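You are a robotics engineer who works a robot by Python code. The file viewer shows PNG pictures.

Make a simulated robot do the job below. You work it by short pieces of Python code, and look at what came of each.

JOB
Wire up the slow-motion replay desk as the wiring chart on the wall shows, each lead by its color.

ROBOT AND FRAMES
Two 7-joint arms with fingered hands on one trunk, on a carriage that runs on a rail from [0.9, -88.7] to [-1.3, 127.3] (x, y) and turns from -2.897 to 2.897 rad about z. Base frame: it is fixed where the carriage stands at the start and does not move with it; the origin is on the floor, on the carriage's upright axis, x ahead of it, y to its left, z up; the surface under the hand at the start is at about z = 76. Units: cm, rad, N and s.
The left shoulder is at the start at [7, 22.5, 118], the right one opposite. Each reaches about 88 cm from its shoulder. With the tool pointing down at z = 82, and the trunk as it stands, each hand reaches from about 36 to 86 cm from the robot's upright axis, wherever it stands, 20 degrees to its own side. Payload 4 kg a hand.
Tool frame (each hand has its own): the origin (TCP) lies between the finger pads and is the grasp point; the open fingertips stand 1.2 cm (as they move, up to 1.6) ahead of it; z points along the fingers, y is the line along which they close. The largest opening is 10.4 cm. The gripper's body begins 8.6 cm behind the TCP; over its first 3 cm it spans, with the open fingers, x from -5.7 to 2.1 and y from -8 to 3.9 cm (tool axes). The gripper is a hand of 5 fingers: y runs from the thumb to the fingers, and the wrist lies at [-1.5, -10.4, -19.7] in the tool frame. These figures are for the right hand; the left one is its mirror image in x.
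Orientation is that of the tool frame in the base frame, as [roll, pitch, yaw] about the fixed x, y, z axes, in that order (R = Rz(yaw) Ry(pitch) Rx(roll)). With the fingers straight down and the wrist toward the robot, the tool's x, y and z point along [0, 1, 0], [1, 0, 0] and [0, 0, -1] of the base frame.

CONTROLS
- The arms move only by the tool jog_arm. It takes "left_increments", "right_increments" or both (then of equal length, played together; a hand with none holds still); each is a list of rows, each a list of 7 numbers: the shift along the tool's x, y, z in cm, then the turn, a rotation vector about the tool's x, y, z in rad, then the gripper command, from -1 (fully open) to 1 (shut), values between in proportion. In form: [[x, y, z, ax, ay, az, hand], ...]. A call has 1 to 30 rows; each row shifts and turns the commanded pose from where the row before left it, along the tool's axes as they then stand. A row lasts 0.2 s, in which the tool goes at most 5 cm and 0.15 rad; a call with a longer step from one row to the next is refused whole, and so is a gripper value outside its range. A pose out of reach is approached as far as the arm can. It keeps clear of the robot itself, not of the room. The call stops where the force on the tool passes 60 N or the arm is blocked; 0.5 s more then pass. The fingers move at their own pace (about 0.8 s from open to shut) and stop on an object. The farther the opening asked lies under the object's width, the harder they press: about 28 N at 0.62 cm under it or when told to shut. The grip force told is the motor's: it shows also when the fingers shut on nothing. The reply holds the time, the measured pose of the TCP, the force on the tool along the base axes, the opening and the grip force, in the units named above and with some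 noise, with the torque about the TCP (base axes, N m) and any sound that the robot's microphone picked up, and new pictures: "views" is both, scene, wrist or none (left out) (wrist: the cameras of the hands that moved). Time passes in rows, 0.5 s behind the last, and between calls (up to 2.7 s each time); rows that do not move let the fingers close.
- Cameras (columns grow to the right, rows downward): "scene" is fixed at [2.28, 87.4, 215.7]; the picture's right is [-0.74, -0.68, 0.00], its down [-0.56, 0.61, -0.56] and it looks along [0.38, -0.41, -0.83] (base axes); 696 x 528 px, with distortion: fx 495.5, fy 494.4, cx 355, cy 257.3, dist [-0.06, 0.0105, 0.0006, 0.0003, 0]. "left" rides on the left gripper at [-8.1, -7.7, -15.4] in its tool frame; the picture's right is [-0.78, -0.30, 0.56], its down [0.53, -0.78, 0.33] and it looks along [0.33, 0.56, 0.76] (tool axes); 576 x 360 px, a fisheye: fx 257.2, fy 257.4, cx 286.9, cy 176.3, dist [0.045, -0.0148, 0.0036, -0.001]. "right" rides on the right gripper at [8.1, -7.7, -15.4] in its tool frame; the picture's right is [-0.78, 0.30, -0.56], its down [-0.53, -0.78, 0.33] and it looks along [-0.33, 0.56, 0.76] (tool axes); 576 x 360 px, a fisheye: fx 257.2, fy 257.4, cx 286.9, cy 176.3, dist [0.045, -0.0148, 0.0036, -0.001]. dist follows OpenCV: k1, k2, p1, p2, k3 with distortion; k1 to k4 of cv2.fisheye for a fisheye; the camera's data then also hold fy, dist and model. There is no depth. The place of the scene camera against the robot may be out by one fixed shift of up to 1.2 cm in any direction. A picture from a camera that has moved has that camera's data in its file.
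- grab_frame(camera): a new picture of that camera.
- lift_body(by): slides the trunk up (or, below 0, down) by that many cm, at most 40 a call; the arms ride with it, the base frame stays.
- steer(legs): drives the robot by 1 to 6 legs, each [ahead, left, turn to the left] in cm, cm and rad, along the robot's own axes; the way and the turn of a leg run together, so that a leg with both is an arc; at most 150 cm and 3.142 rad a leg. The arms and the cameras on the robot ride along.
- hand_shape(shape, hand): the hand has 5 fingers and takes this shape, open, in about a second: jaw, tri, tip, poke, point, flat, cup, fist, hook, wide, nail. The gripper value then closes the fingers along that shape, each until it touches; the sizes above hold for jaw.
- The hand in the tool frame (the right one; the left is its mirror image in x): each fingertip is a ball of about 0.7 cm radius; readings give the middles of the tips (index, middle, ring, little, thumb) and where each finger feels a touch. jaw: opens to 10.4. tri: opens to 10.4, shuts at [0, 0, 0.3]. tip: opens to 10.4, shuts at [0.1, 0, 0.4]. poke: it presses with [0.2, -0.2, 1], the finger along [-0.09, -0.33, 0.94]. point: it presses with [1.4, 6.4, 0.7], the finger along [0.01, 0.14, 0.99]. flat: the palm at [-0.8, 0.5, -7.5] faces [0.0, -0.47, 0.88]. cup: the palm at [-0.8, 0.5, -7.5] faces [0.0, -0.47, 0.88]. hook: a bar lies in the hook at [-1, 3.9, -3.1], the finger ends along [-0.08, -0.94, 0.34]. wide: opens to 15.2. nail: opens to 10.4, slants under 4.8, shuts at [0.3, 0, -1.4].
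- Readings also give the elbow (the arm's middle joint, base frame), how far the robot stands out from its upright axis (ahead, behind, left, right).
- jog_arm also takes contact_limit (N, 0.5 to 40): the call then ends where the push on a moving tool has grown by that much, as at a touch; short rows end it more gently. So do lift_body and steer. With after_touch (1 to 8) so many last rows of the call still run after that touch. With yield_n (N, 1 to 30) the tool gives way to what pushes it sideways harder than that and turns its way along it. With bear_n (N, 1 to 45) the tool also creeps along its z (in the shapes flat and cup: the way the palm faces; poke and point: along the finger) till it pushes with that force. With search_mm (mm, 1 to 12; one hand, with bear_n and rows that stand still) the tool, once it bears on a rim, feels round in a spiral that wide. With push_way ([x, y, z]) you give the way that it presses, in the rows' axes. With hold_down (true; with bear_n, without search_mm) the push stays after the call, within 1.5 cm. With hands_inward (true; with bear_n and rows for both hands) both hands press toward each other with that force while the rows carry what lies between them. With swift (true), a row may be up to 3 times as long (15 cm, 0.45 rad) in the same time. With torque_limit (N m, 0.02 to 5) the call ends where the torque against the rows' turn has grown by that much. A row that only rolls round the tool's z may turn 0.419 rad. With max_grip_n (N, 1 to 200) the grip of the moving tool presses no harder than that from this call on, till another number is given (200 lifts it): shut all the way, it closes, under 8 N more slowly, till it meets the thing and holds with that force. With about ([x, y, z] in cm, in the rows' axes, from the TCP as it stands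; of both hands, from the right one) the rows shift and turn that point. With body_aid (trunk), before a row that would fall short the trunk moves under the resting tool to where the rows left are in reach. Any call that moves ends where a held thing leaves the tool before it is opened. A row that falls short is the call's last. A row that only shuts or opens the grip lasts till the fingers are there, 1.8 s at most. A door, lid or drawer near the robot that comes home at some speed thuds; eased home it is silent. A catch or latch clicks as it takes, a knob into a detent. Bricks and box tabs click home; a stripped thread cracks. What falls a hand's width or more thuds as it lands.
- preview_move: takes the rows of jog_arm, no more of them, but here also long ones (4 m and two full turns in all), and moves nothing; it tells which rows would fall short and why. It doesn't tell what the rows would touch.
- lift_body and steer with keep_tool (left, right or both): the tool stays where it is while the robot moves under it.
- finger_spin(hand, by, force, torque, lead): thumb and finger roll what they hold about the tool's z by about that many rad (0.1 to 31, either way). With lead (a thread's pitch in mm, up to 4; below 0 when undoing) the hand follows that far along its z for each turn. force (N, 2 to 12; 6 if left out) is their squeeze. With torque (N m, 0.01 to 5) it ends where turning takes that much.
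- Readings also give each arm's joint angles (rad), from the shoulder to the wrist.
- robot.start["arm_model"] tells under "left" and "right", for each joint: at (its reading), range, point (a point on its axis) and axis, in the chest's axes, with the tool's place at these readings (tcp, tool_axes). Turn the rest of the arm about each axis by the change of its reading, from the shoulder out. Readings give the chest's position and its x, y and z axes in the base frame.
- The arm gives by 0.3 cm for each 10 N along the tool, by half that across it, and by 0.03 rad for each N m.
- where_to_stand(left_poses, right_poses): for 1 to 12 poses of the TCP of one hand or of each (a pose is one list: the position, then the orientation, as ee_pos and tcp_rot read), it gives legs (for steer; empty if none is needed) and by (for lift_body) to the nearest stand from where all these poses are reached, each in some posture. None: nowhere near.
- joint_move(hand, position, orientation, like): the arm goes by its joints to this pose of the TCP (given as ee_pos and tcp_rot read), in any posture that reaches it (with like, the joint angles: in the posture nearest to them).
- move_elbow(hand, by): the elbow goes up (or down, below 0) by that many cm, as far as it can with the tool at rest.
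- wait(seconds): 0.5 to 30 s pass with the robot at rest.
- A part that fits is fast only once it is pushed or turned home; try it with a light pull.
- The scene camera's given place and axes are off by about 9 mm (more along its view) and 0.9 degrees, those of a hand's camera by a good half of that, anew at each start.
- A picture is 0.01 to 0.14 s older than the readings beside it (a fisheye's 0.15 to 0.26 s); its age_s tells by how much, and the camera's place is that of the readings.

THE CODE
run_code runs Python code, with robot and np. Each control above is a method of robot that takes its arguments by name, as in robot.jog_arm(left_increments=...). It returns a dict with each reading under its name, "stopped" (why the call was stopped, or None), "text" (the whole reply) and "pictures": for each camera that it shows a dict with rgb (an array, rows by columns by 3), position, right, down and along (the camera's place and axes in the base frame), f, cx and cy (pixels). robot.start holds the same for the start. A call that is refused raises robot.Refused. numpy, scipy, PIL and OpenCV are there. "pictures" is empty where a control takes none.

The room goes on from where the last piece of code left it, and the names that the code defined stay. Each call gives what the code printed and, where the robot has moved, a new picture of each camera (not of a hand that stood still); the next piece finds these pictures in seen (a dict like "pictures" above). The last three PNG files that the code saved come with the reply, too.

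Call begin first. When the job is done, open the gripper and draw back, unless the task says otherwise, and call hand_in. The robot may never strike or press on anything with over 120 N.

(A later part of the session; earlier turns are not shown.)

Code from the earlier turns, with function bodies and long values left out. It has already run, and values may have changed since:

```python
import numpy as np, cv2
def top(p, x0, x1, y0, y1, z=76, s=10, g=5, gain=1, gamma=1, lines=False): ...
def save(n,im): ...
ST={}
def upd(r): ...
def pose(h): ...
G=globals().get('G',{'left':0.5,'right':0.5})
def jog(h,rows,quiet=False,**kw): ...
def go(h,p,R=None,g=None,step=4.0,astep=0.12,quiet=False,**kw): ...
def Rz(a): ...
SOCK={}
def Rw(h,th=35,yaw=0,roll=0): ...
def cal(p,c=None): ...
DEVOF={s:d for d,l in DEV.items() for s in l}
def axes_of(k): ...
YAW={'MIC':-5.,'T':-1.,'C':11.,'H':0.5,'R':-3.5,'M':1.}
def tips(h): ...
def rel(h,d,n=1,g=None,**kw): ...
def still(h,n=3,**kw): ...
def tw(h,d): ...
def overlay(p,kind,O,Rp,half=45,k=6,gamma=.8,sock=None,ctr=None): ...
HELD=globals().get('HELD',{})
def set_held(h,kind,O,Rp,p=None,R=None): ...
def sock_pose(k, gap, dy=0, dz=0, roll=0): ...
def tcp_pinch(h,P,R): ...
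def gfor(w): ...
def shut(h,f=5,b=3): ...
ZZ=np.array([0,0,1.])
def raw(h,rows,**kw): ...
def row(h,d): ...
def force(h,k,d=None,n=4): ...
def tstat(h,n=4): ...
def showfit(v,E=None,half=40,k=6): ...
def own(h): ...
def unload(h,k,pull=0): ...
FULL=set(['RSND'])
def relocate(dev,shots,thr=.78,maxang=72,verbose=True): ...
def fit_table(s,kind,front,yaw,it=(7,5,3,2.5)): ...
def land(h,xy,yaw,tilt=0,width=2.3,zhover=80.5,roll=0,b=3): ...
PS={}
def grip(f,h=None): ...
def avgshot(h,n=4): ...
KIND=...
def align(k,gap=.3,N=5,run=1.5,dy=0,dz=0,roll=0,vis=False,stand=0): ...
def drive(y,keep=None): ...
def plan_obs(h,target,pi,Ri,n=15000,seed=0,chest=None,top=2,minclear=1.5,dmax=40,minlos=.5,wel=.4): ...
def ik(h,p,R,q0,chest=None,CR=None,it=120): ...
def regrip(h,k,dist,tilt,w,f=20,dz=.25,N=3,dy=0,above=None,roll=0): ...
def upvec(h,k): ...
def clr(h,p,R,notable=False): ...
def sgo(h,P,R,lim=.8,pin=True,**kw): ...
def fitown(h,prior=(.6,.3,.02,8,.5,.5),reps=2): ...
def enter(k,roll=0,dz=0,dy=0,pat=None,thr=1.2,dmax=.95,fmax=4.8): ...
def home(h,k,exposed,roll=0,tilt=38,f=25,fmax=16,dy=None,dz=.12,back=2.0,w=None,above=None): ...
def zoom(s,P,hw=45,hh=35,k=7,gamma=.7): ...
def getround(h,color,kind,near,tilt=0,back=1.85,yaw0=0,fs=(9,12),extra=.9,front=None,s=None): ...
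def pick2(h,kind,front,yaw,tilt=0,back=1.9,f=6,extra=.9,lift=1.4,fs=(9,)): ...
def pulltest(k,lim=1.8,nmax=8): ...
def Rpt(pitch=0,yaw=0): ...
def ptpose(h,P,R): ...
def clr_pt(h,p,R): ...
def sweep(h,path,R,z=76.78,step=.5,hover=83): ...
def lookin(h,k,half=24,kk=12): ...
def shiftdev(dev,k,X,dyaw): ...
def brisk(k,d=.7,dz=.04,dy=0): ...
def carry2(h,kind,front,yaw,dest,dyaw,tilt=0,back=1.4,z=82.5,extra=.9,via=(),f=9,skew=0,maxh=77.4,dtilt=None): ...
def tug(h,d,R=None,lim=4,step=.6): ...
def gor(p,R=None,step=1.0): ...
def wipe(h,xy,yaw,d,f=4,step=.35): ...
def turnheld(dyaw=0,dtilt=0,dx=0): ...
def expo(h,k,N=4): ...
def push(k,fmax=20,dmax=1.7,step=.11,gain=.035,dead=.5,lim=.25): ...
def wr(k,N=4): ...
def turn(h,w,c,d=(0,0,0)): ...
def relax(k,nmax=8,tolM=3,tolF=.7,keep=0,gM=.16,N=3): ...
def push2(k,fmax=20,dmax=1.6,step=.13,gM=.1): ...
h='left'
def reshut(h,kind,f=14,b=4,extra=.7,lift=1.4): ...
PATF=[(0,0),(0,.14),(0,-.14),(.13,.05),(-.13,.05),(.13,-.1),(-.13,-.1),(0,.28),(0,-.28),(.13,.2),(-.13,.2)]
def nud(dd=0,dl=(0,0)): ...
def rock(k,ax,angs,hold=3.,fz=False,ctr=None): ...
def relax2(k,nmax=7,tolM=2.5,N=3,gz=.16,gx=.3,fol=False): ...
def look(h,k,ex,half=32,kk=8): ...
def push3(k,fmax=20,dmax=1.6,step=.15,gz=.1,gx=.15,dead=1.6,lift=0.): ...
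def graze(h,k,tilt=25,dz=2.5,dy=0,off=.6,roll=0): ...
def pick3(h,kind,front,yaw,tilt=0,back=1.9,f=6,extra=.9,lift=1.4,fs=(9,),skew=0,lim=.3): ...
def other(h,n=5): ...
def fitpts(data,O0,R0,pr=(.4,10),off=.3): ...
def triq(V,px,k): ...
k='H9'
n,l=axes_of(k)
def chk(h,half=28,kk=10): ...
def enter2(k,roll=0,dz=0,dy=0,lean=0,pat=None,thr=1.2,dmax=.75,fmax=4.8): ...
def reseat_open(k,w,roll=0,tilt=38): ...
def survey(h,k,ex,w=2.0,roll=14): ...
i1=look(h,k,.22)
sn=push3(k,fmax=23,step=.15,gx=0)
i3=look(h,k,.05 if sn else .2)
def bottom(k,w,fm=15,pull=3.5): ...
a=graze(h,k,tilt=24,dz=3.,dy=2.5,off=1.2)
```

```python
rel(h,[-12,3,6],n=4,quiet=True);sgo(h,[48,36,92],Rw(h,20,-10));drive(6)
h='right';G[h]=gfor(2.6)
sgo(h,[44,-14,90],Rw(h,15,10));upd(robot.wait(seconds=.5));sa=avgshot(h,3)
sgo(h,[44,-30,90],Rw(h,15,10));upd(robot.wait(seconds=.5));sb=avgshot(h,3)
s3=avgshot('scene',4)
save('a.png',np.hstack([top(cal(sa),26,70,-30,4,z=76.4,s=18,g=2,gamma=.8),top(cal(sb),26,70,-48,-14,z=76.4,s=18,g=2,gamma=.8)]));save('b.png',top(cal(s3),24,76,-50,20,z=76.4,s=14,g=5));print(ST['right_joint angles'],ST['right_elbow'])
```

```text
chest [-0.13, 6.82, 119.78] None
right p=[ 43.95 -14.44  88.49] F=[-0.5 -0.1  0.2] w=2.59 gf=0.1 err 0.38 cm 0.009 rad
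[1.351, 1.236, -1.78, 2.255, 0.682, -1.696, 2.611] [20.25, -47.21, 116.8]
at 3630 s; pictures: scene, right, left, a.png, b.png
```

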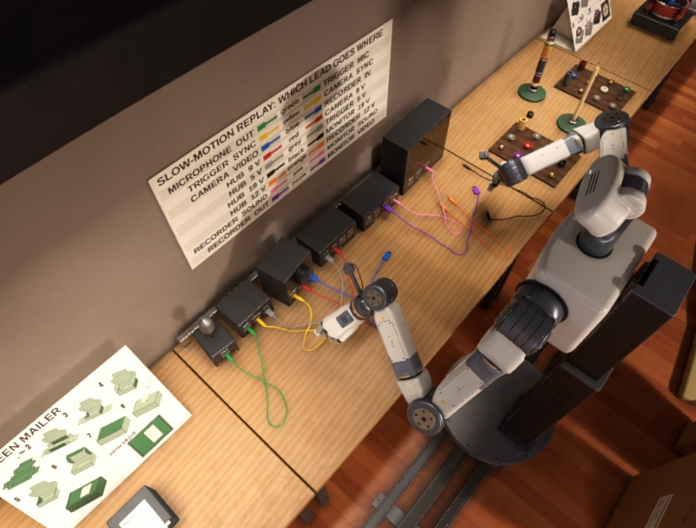

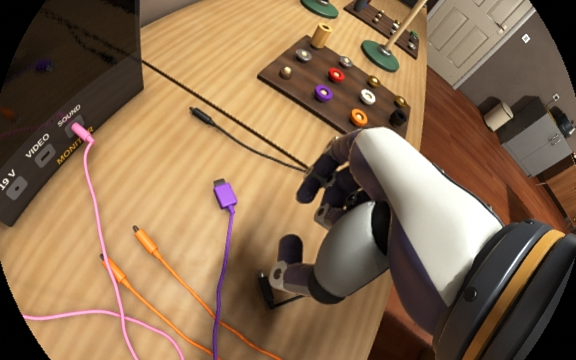

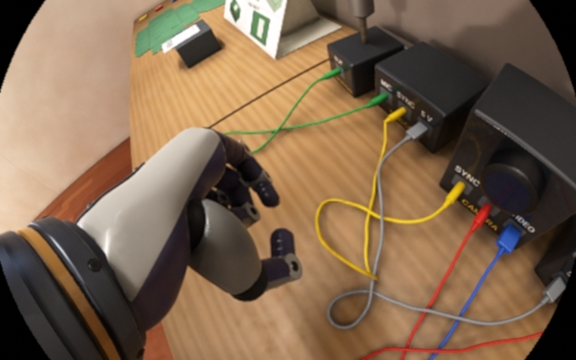

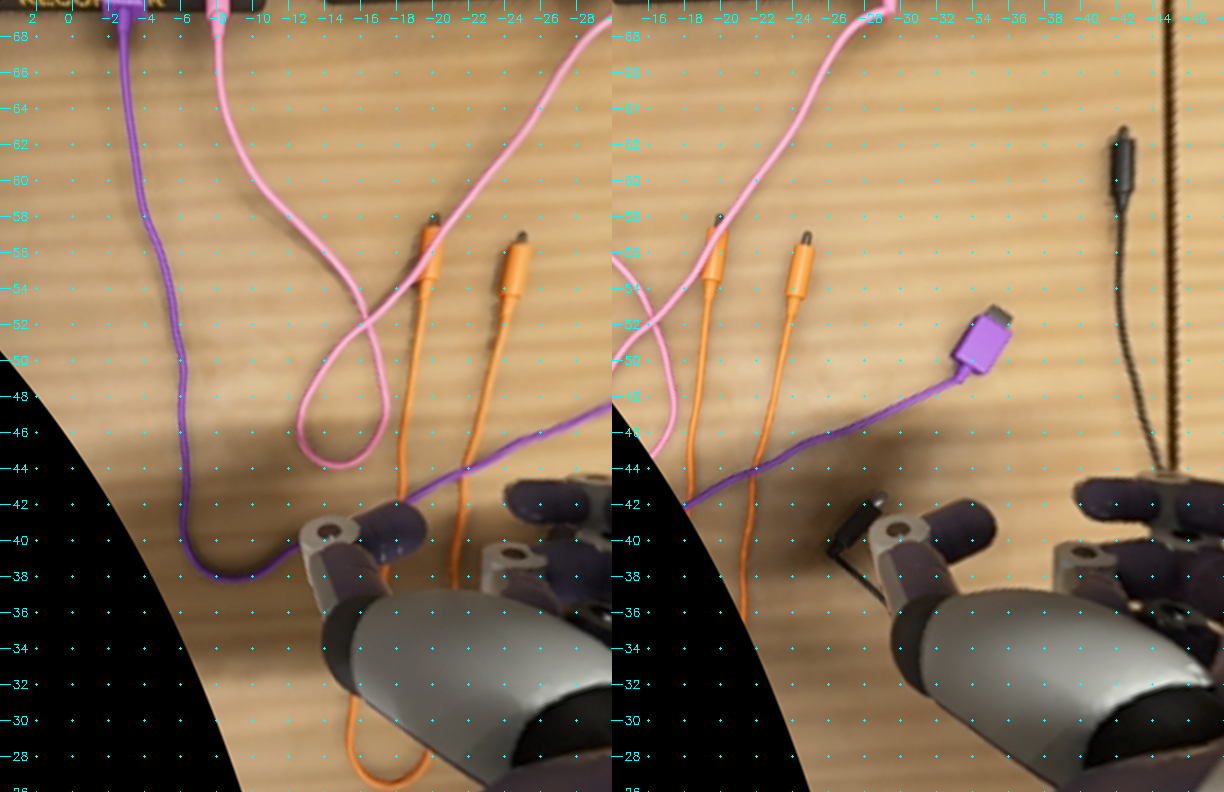

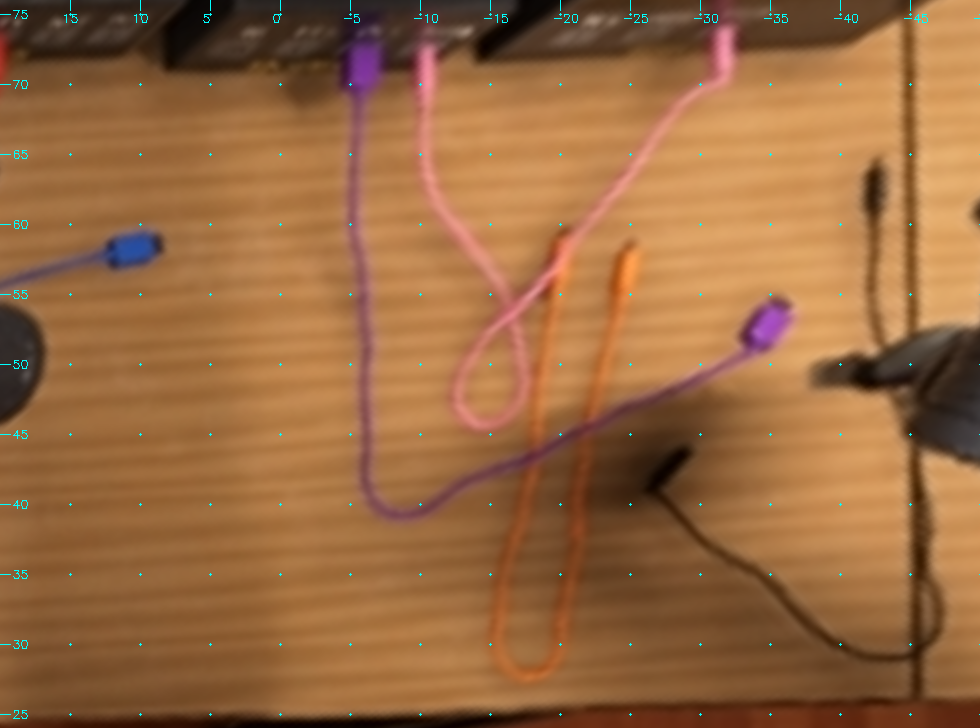

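```python
upd(robot.move_elbow(hand='right',by=-12))
k='MVID';n,l=axes_of(k);G[h]=gfor(2.8);VM=[]
for P,R in(([57,-17,84],Rw(h,30,45,-15)),([59,-22,83],Rw(h,35,20,-15))):
    sgo(h,P,R);upd(robot.wait(seconds=.5));VM.append(avgshot(h,3))
sgo(h,[48,-34,81.5],Rw(h,32,-25));upd(robot.wait(seconds=.5));s=avgshot(h,3)
relocate('M',VM+[s,sa]);n,l=axes_of(k)
for ti in(30,33,36):
    R=Rw(h,ti,YAW['M']);print(ti,clr(h,tcp_pinch(h,SOCK[k]-n*1.7+[0,0,.2],R),R))
O,yw,E=fit_table(s,'hdmi',np.array([52.0,-35.0]),-28);save('a.png',overlay(cal(s),'hdmi',O,Rz(yw),half=36,k=8,gamma=.7));print(ST['right_joint angles'],ST['right_elbow'])
```

```text
M 6 obs, moved [ 0.07  0.02 -0.01] rms 0.27
{'M19': array([ 70.  , -18.47,  79.91]), 'MVID': array([ 70.18, -23.46,  79.91]), 'MSND': array([ 70.42, -28.47,  79.88])} yaw 2.4
30 [(-0.06, 'M', 18), (0.87, 'plug', 6)]
33 [(0.83, 'M', 18), (0.85, 'plug', 6)]
36 [(0.83, 'plug', 6), (0.86, 'M', 2)]
on table: front [ 51.87 -35.14] yaw -32.2 n 70
[0.237, 0.7, -0.534, 1.861, -0.084, -1.96, 2.604] [15.56, -37.07, 94.33]
at 3639 s; pictures: scene, right, a.png
```

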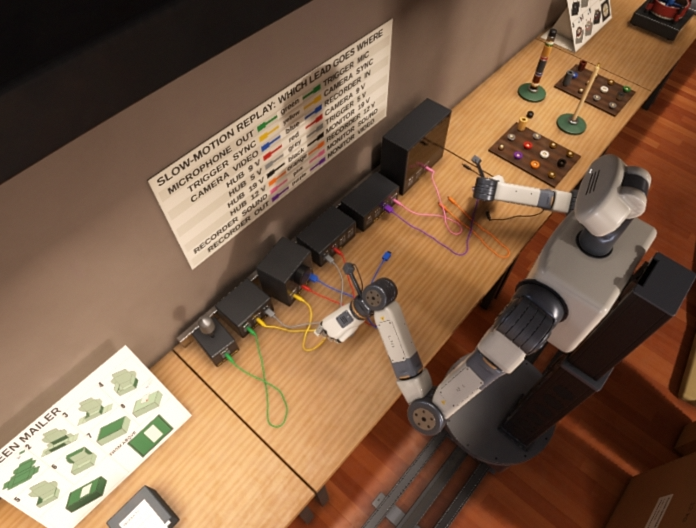

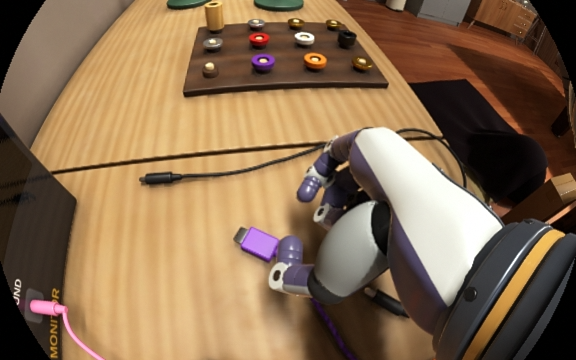

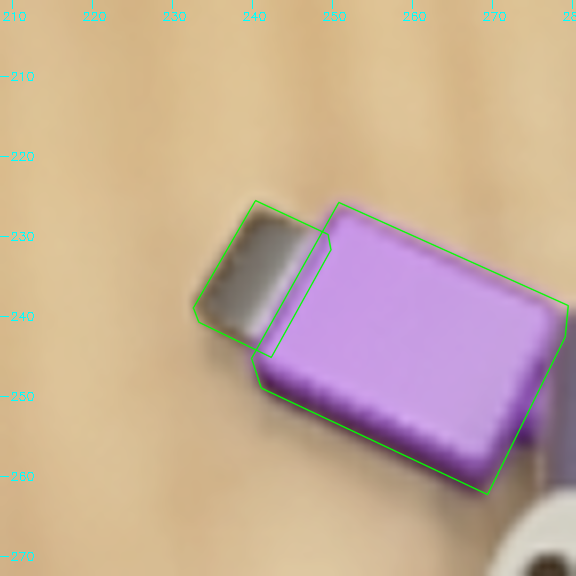

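```python
pick3(h,'hdmi',O[:2],yw,tilt=32,back=1.9,f=9,extra=.8,fs=(12,15));print(ST['right_joint angles'])
```

```text
[(13.43, 'plug', 2), (14.32, 'M', 18)]
right p=[ 50.7  -34.2   75.46] F=[0.34 0.44 2.22] w=2.81 gf=0.2 | right_touch: [[-0.24, 2.31, -0.76], -, -, -, [-0.19, -2.44, -0.65]]
tips [ 49.08 -35.65  76.76  51.3  -32.    76.82]
right p=[ 50.47 -34.19  75.42] F=[-0.34  0.14  2.72] w=1.70 gf=8.7 | right_touch: [[0.14, 1.16, -1.0], -, -, -, [0.19, -1.12, -1.27]]
tips [ 49.34 -35.3   76.84  50.88 -32.39  76.89]
on table: front [ 51.63 -35.13] yaw -33.5 n 84
grip 4.9 1.65
grip 7.0 1.7
touch [ 0.07  1.01 -1.2   0.2  -1.1  -1.39] w,gf [1.71 6.63] tips [ 0.41  1.52 -1.34  0.31 -1.71 -1.48] others []
O [ 1.75  0.07 -0.12] axis [0.85 0.02 0.53]
[0.218, 0.438, -0.342, 1.656, -0.337, -1.89, 2.485]
at 3652 s; pictures: scene, right, a.png
```

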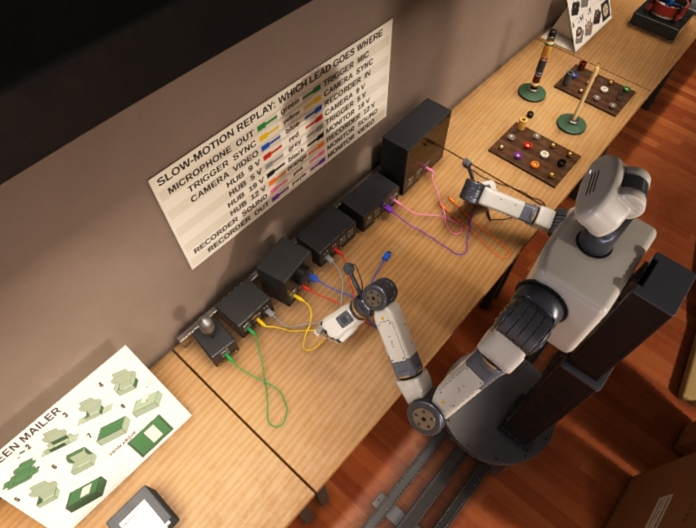

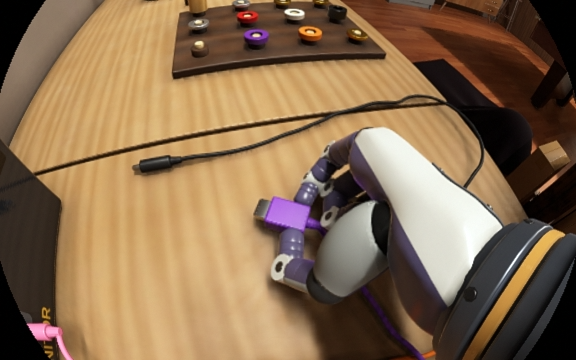

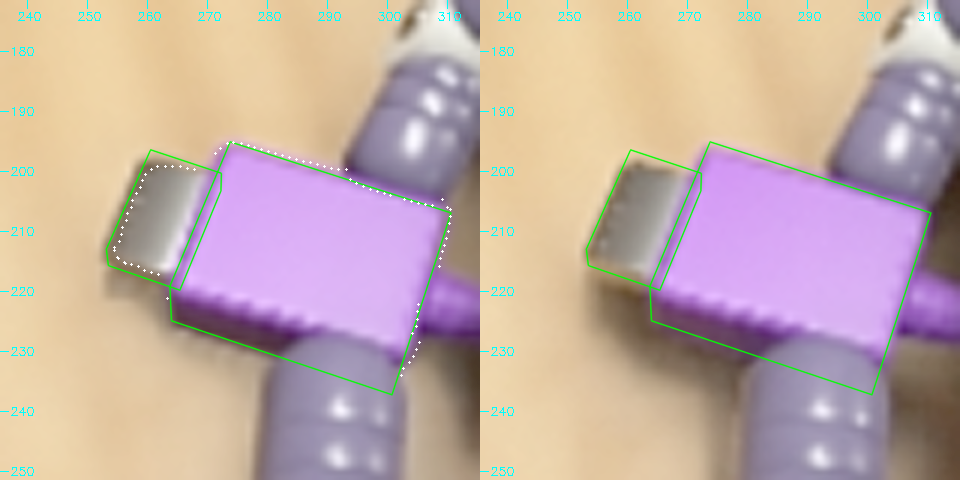

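```python
grip(19);i0=showfit(own(h),half=36)
rel(h,[0,0,4],n=4,quiet=True)
sgo(h,[54,-29,83],Rw(h,32,-15),step=1.2,astep=.06)
p1,R1=sock_pose(k,6);sgo(h,p1+[0,0,3],R1,pin=False,step=1.2,astep=.06);go(h,p1+[0,0,1],R1,step=1,quiet=True);upd(robot.wait(seconds=.5));tstat(h,2)
s1=avgshot(h,3);save('a.png',np.hstack([i0,showfit(own(h),half=36)]));print(ST['right_joint angles'],force(h,k,None,5)[0])
```

```text
grip 8.6 1.55
touch [ 0.07  0.96 -1.08  0.22 -1.13 -1.2 ] w,gf [1.54 8.6 ] tips [ 0.31  1.45 -1.32  0.31 -1.71 -1.48] others []
[0.41, 0.424, -0.529, 1.602, -0.239, -1.576, 2.138] [ 0.02 -0.08 -0.07]
at 3661 s; pictures: scene, right, a.png
```

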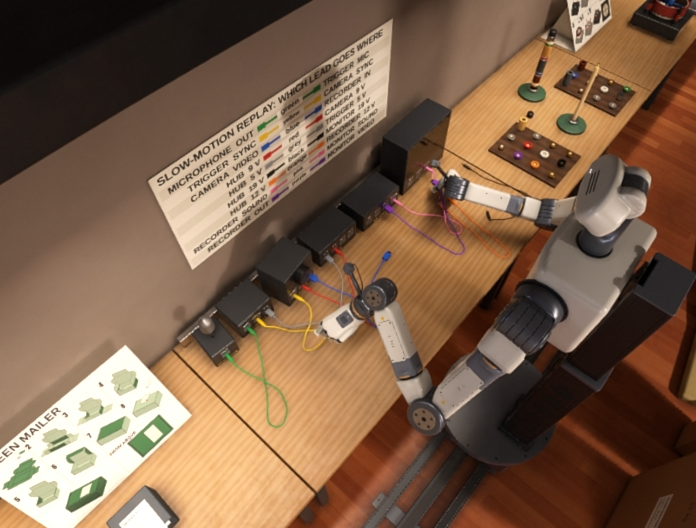

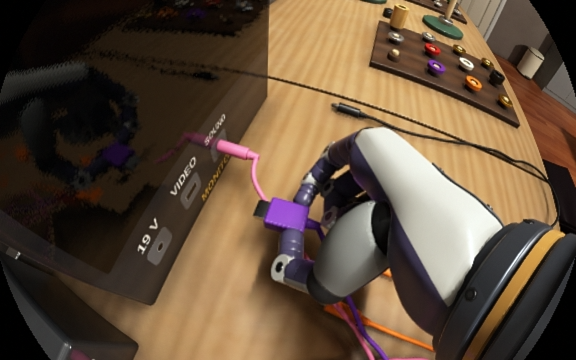

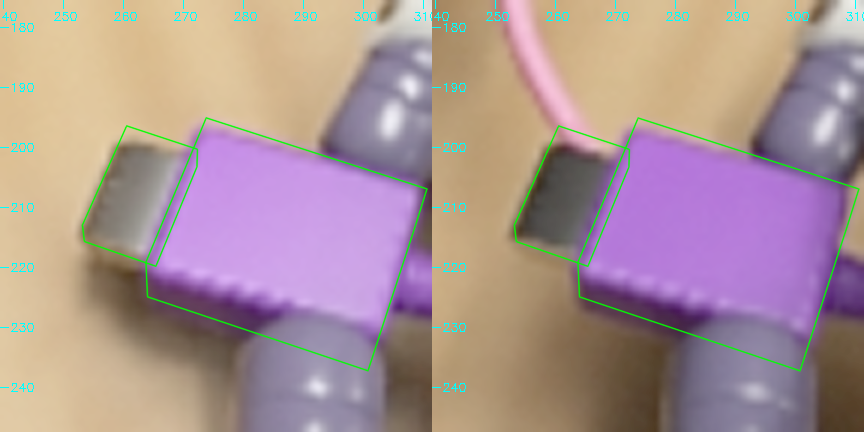

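```python
relocate('M',VM+[s,s1]);n,l=axes_of(k)
im=fitown(h,prior=(.15,.1,.1,2,1.5,1.5));print(HELD)
print(clr(h,*sock_pose(k,-.5)))
align(k,gap=.6,dz=0);save('a.png',im);save('b.png',lookin(h,k))
```

```text
M 6 obs, moved [-0.03  0.02  0.04] rms 0.29
{'M19': array([ 69.97, -18.44,  79.91]), 'MVID': array([ 70.15, -23.44,  79.91]), 'MSND': array([ 70.39, -28.45,  79.88])} yaw 2.4
fit d [ 0.01 -0.04 -0.04 -0.02  0.94  0.07] n [(28, 53)] rms 0.70 O [ 1.65  0.12 -0.  ] tilt 34.0 yaw -1.4 anch [ 1.93 -0.04 -0.04] off []
{'h': 'right', 'kind': 'hdmi', 'O': array([ 1.65,  0.12, -0.  ]), 'R': array([[ 0.83, -0.02,  0.56],
       [-0.02, -1.  , -0.01],
       [ 0.56, -0.01, -0.83]]), 'on': True}
[(1.28, 'plug', 6), (1.41, 'M', 2)]
align err [-0.15 -0.01 -0.06] sd [0.03 0.07 0.04]
at 3666 s; pictures: scene, right, a.png, b.png
```

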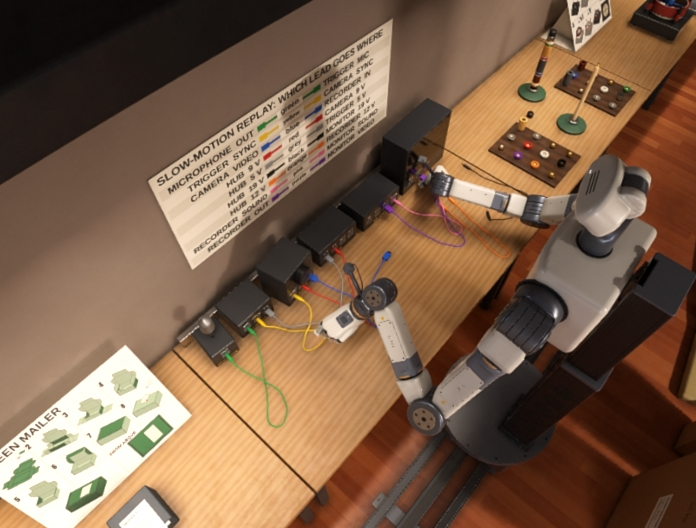

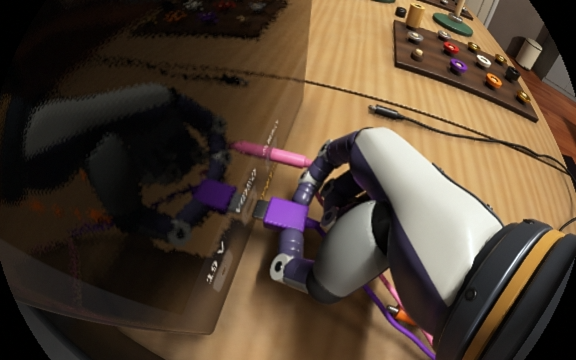

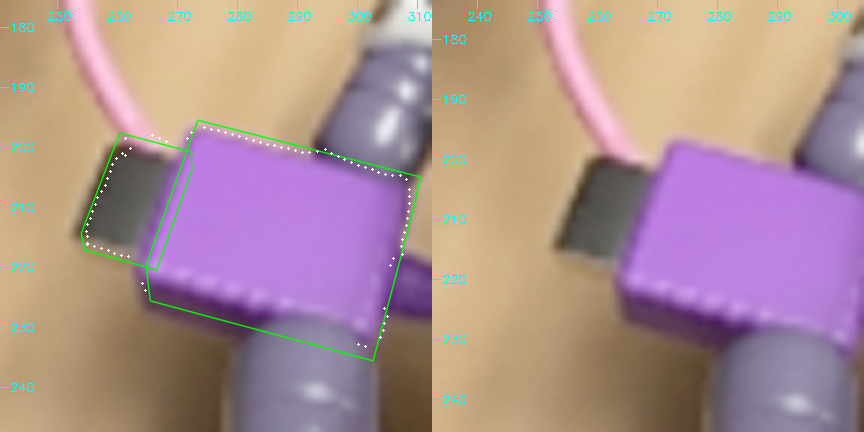

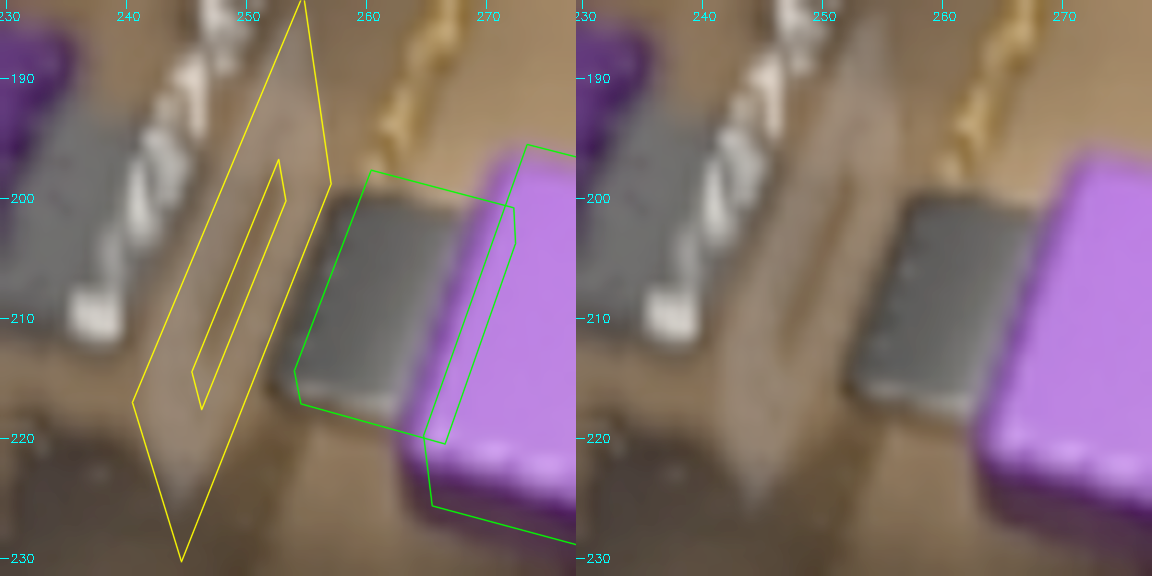

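```python
HELD['O']=np.array([1.78,.02,-.03]);t=np.radians(32.3);x_=np.array([np.cos(t),.005,np.sin(t)]);y_=np.array([0,-1.,0]);y_=y_-x_*(x_@y_);HELD['R']=np.array([x_,y_,np.cross(x_,y_)]).T
im=chk(h,half=30,kk=9);save('b.png',im)
ok=enter2(k,dz=0,pat=PATF,fmax=4.5)
```

```text
(1.41, 'plug', 6) 44.9
align err [-0.15 -0.31 -0.08] sd [0.05 0.09 0.05]
[0. 0.] touch at -0.13 [-2.26 -0.66 -0.07] 1.47
[0.   0.14] touch at -0.13 [-2.99 -0.47 -0.45] 1.46
[ 0.   -0.14] touch at 0.05 [-2.92  0.09  0.58] 1.4
True 0.21069657884297455 [ 0.   -0.14] -0.12930342115702545
d 0.27 dc 0.04 [ 0.   -0.12] F [-4.2 -0.5  0.6] M [0.0, -0.01, -0.02] w 1.35
d 0.33 dc 0.05 [-0.02 -0.09] F [-5.   0.3  1.4] M [-0.01, -0.01, 0.02] w 1.36
touch [ 0.93  0.98 -0.98  0.42 -1.1  -1.13] w,gf [ 1.37 19.25] tips [ 0.8   1.43 -1.3   0.52 -1.59 -1.5 ] others []
[(1.42, 'plug', 6), (1.69, 'M', 18)]
at 3699 s; pictures: scene, right, b.png, a.png
```

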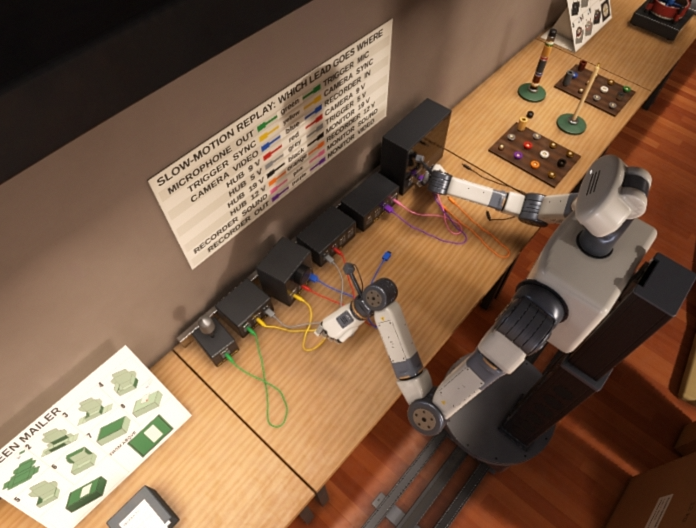

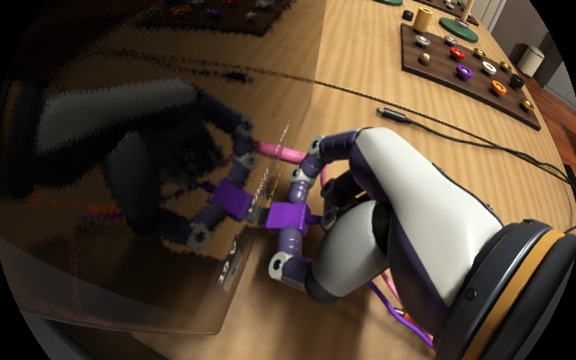

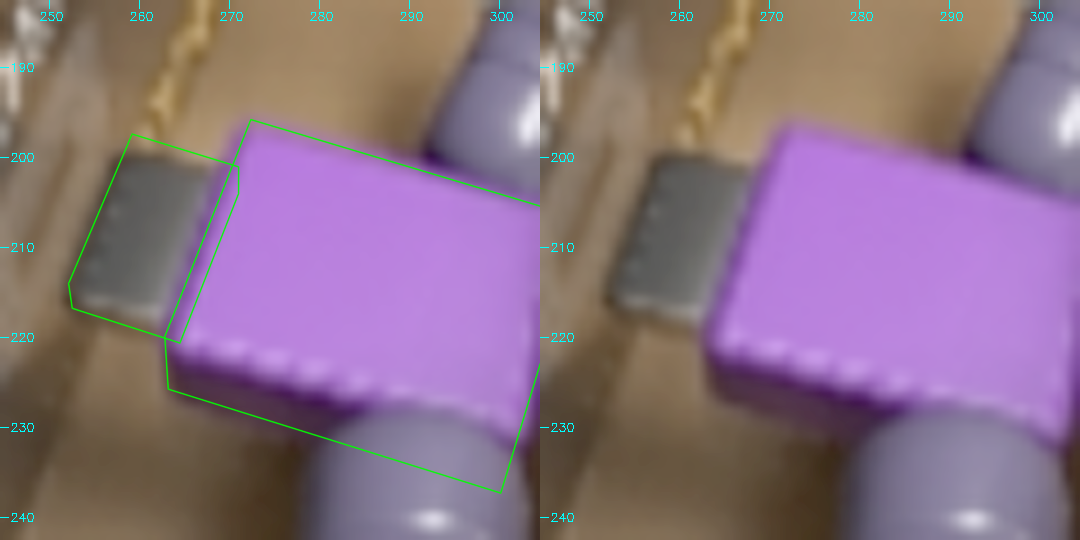

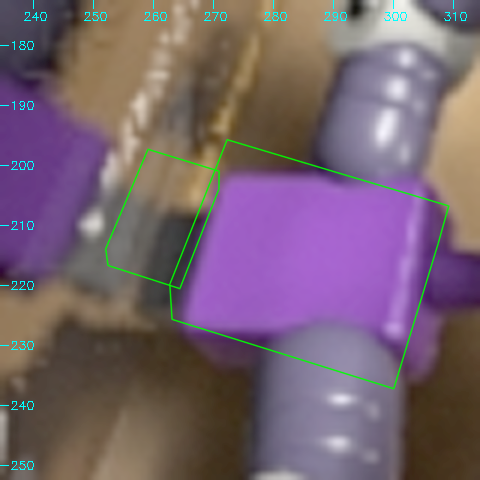

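```python
rel(h,-n*1.0,n=3,quiet=True);rel(h,-n*4.+[0,0,1.5],n=4,quiet=True);tstat(h,2);i0=showfit(own(h),half=36)
R=Rw(h,32,0);sgo(h,[59.5,-32.5,81],R,step=1.2);go(h,tcp_pinch(h,[59.5,-32.5,78.6],R),R,step=.8,quiet=True)
r=raw(h,[row(h,[0,0,-.1])]*22,contact_limit=1.5);print(tips(h)[[0,4]])
for b_ in(2,3.5): r=still(h,n=6,quiet=True,bear_n=b_,push_way=tw(h,[0,0,-1]));print(r['right_mean force'],r['right_grip_force'],r['right_gripper_width'],tips(h)[[0,4],2])
i1=showfit(own(h),half=36);tstat(h,2);save('a.png',np.hstack([i0,i1]))
```

```text
touch [ 0.17  0.97 -1.19  0.14 -1.1  -1.25] w,gf [1.42 8.3 ] tips [ 0.3   1.4  -1.23  0.29 -1.69 -1.42] others []
[[ 59.49 -34.06  77.5 ]
 [ 59.36 -30.98  77.73]]
[-0.5, -0.27, 1.26] 8.8 1.41 [77.29 77.44]
[-0.29, -0.27, 1.52] 8.7 1.42 [77.12 77.31]
touch [ 0.26  0.97 -1.29  0.34 -1.12 -1.27] w,gf [1.41 9.  ] tips [ 0.26  1.4  -1.31  0.41 -1.62 -1.55] others []
at 3713 s; pictures: scene, right, a.png
```

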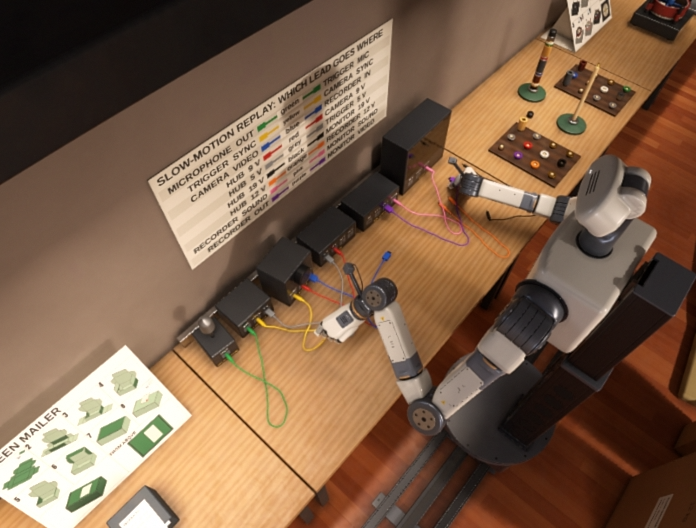

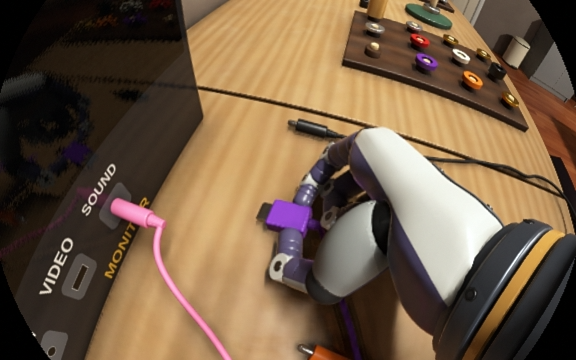

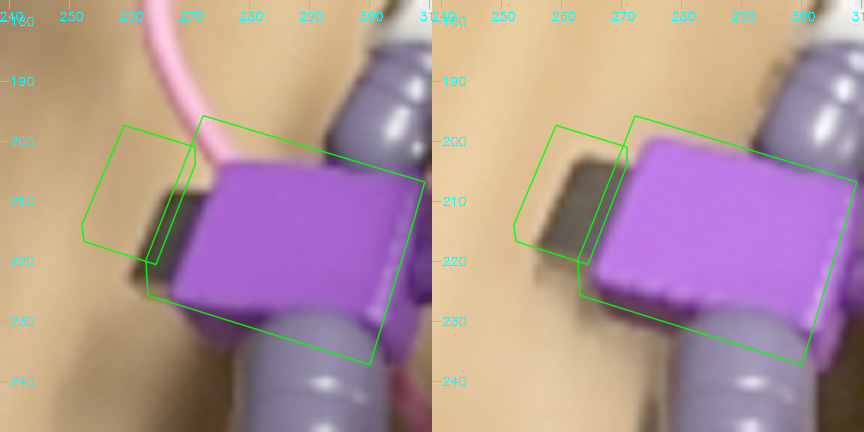

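```python
G[h]=gfor(2.8);still(h,n=4,quiet=True);rel(h,[-1.5,0,3.5],n=3,quiet=True);HELD['on']=False;upd(robot.wait(seconds=.5));s=avgshot(h,3)
save('a.png',top(cal(s),54,66,-39,-26,z=76.6,s=45,g=1,gamma=.8))
O,yw,E=fit_table(s,'hdmi',np.array([61.2,-32.5]),0);save('b.png',overlay(cal(s),'hdmi',O,Rz(yw),half=36,k=8,gamma=.7))
```

```text
on table: front [ 61.24 -32.96] yaw -1.8 n 88
at 3716 s; pictures: scene, right, a.png, b.png
```

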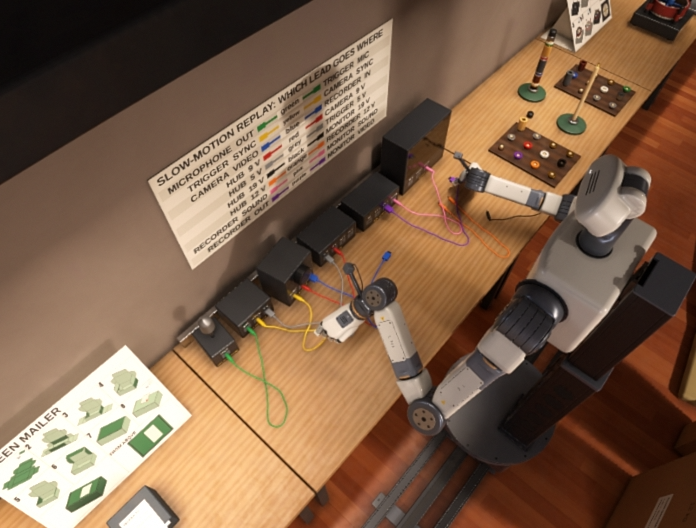

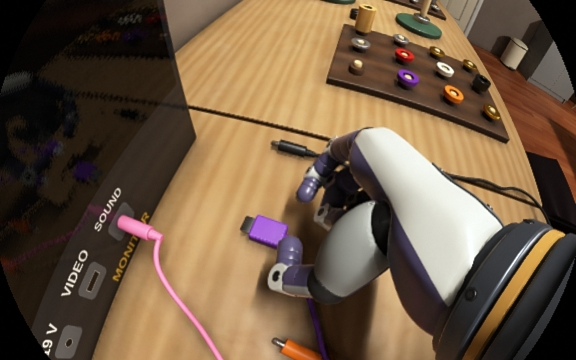

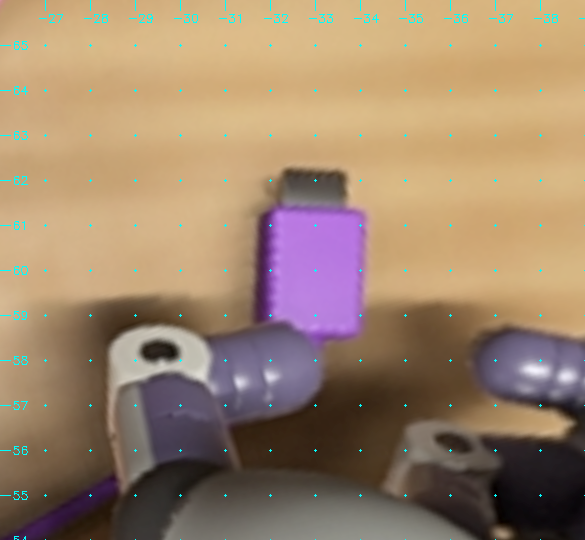

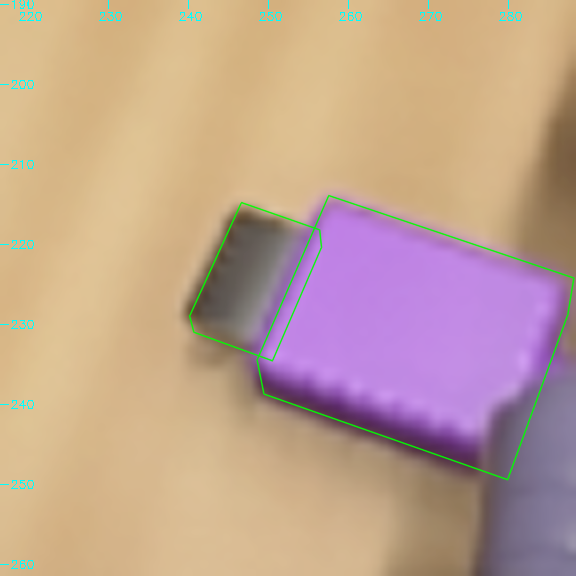

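```python
P=O[:2]-Rz(yw)[:2,0]*1.7;land(h,P,yw,tilt=32,width=2.6,b=4.5);shut(h,f=21,b=4.5);still(h,n=3,quiet=True)
g0=own(h);O,yw,E=fit_table(g0[0],'hdmi',O[:2],yw,it=(5,4,3,2.5));set_held(h,'hdmi',O,Rz(yw),g0[1],g0[2]);HELD['on']=True;print(HELD)
rel(h,[0,0,2],n=5,quiet=True);tstat(h,3);b=own(h);save('a.png',np.hstack([showfit(g0,half=30,k=9),showfit(b,half=30,k=9)]))
```

```text
right p=[ 60.11 -32.87  75.41] F=[-0.15 -0.44  2.99] w=2.60 gf=0.0 | right_touch: [[-0.36, 2.01, -0.82], -, -, -, [-0.18, -2.32, -0.69]]
tips [ 59.6  -34.81  76.79  59.63 -30.81  76.81]
right p=[ 60.   -32.76  75.42] F=[-0.31 -0.11  4.4 ] w=1.62 gf=21.2 | right_touch: [[-0.15, 1.06, -0.89], -, -, -, [0.05, -1.21, -1.1]]
tips [ 59.41 -34.29  76.74  59.55 -31.05  76.85]
on table: front [ 61.22 -33.14] yaw -1.7 n 97
{'h': 'right', 'kind': 'hdmi', 'O': array([ 1.55,  0.14, -0.22]), 'R': array([[ 0.85, -0.  ,  0.53],
       [-0.01, -1.  ,  0.  ],
       [ 0.53, -0.  , -0.85]]), 'on': True}
touch [ 0.11  1.01 -1.    0.11 -1.1  -1.13] w,gf [1.56 9.53] tips [ 0.27  1.53 -1.28  0.33 -1.69 -1.49] others []
at 3728 s; pictures: scene, right, a.png
```

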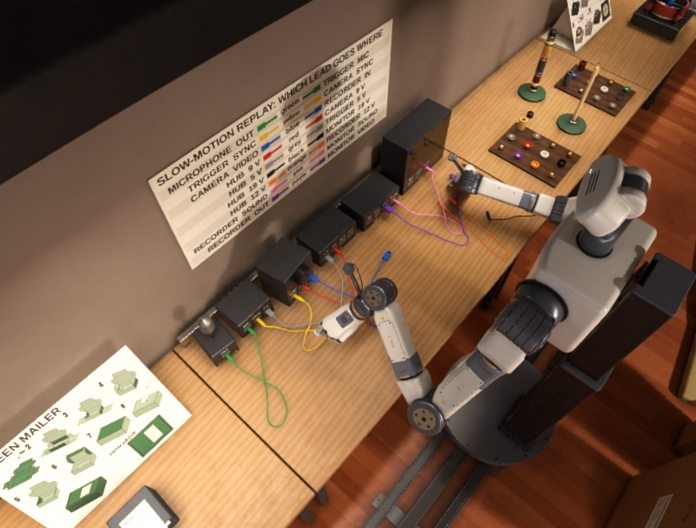

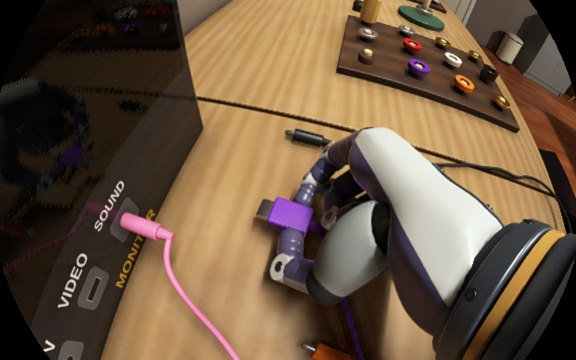

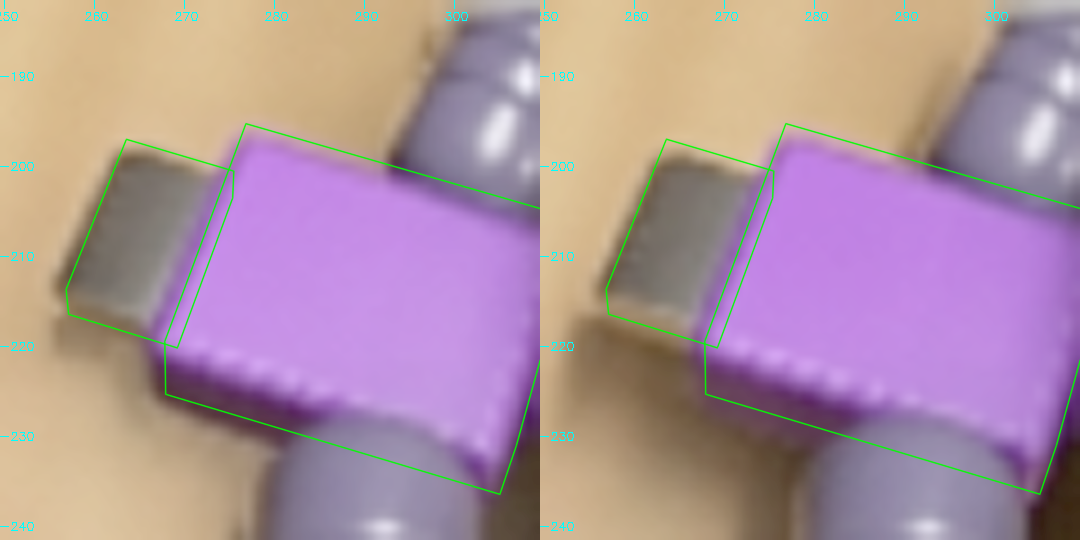

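```python
HELD['O']=np.array([1.59,.06,-.19])
rel(h,[0,0,3.5],n=4,quiet=True);p1,R1=sock_pose(k,5);sgo(h,p1+[0,0,2],R1,pin=False,step=1.2,astep=.06);go(h,p1,R1,step=1,quiet=True);upd(robot.wait(seconds=.5))
s2=avgshot(h,3);c=cal(s2);im=np.hstack([overlay(c,None,SOCK[k],None,sock=k,half=24,k=12,gamma=.6,ctr=SOCK[k]),overlay(c,None,SOCK[k],None,half=24,k=12,gamma=.6,ctr=SOCK[k])])
align(k,gap=.4,dz=0);save('a.png',im);save('b.png',lookin(h,k));tstat(h,2)
```

```text
align err [-0.2  -0.18 -0.2 ] sd [0.06 0.07 0.04]
touch [ 0.07  1.   -1.01  0.12 -1.11 -1.19] w,gf [1.5  9.65] tips [ 0.27  1.53 -1.28  0.33 -1.69 -1.49] others []
at 3738 s; pictures: scene, right, a.png, b.png
```

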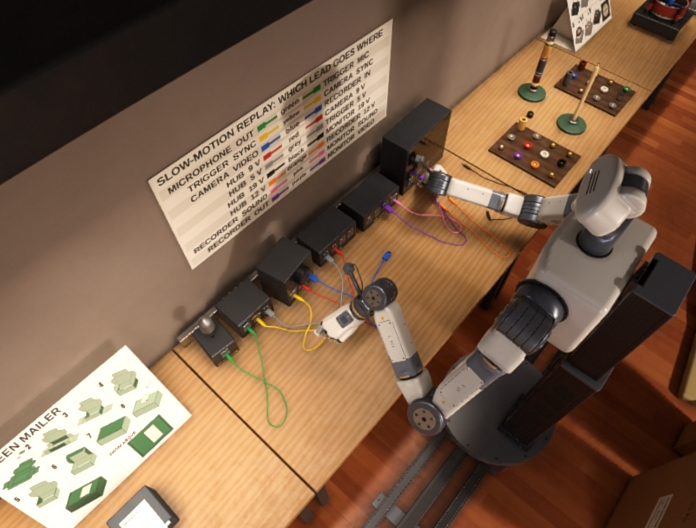

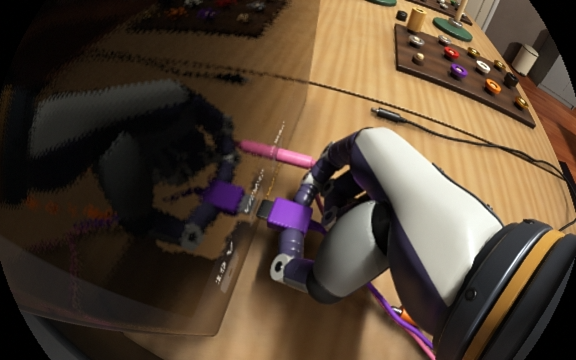

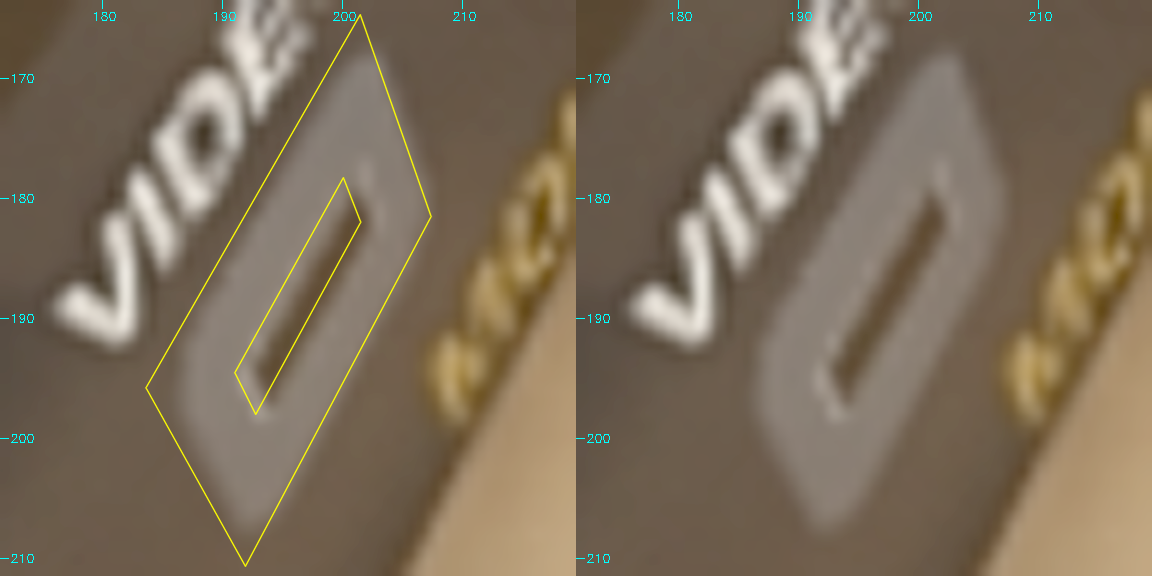

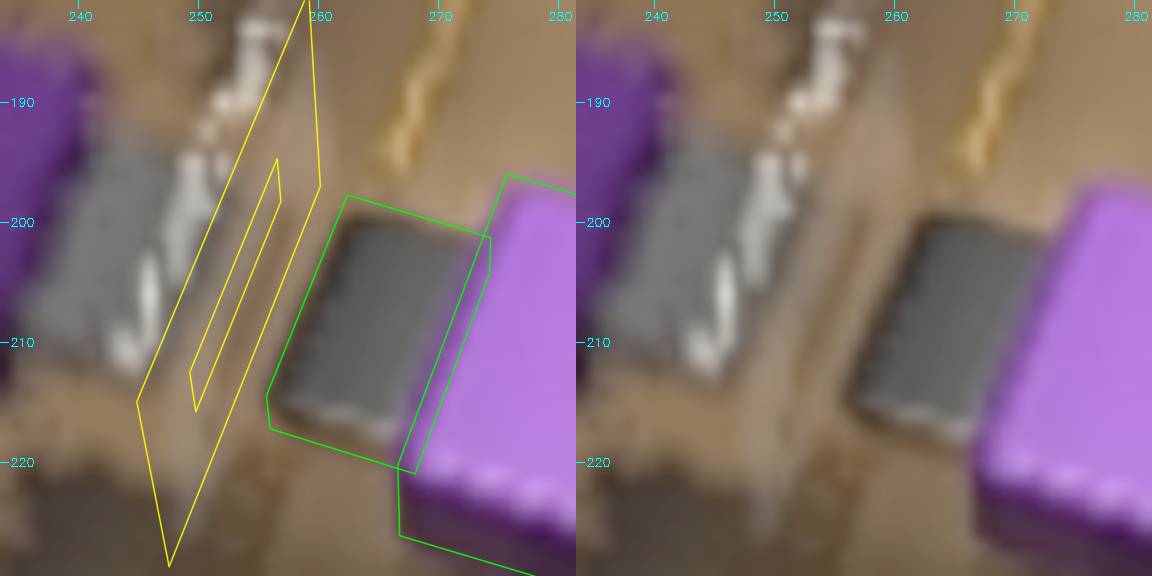

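```python
for cy,cz in((6.8,119.8),(-3,119.8),(-3,112),(-8,112)):
    ch=np.array([-.1,cy,cz]);q,e,ea,m,pts=ik('right',*pose('right'),ST['right_joint angles'],chest=ch,it=80);print(cy,cz,round(e,2),round(m,2),pts[3].round(0),np.round(q,2))
    res=plan_obs('left',SOCK[k]-n*.5,*pose('right'),dmax=38,top=2,chest=ch,minlos=.3,minclear=2)
```

```text
6.8 119.8 0.0 0.46 [ 24. -17.  90.] [ 0.46  0.05 -0.13  1.32 -0.61 -1.35  1.87]
phi 68 el 19 d 31 los 0.3 az -32 e 7 roll 68 [76.21 -3.42 91.04] elbow [ 34.35  29.36 100.08]
phi 67 el 20 d 33 los 0.3 az -26 e 1 roll 65 [75.74 -0.3  89.82] elbow [ 35.64  33.98 102.63]
-3 119.8 0.0 0.35 [ 25. -23.  91.] [ 0.51 -0.05 -0.3   1.25 -0.68 -1.46  2.02]
phi 65 el 21 d 28 los 0.4 az -38 e 15 roll 60 [75.25 -8.49 93.49] elbow [32.6  21.14 97.88]
phi 67 el 23 d 29 los 0.5 az -43 e 9 roll 67 [75.49 -9.35 92.58] elbow [ 34.91  22.48 101.12]
-3 112 0.0 0.32 [ 27. -22.  84.] [ 0.56 -0.08 -0.25  1.41 -0.7  -1.6   1.86]
phi 68 el 23 d 26 los 0.6 az -24 e 1 roll 64 [79.5  -6.36 89.  ] elbow [ 37.97  26.52 100.74]
phi 66 el 22 d 27 los 0.4 az -28 e 10 roll 49 [77.31 -7.08 91.27] elbow [34.32 24.97 92.98]
-8 112 0.0 0.27 [ 27. -25.  85.] [ 0.59 -0.13 -0.34  1.34 -0.72 -1.65  1.95]
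phi 74 el 18 d 26 los 0.7 az -37 e 14 roll 69 [79.78 -8.48 91.13] elbow [35.75 19.61 95.15]
phi 68 el 23 d 26 los 0.6 az -24 e 1 roll 64 [79.5  -6.36 89.  ] elbow [ 37.07  25.15 101.09]
at 3738 s; pictures: none, as the robot has not moved
```

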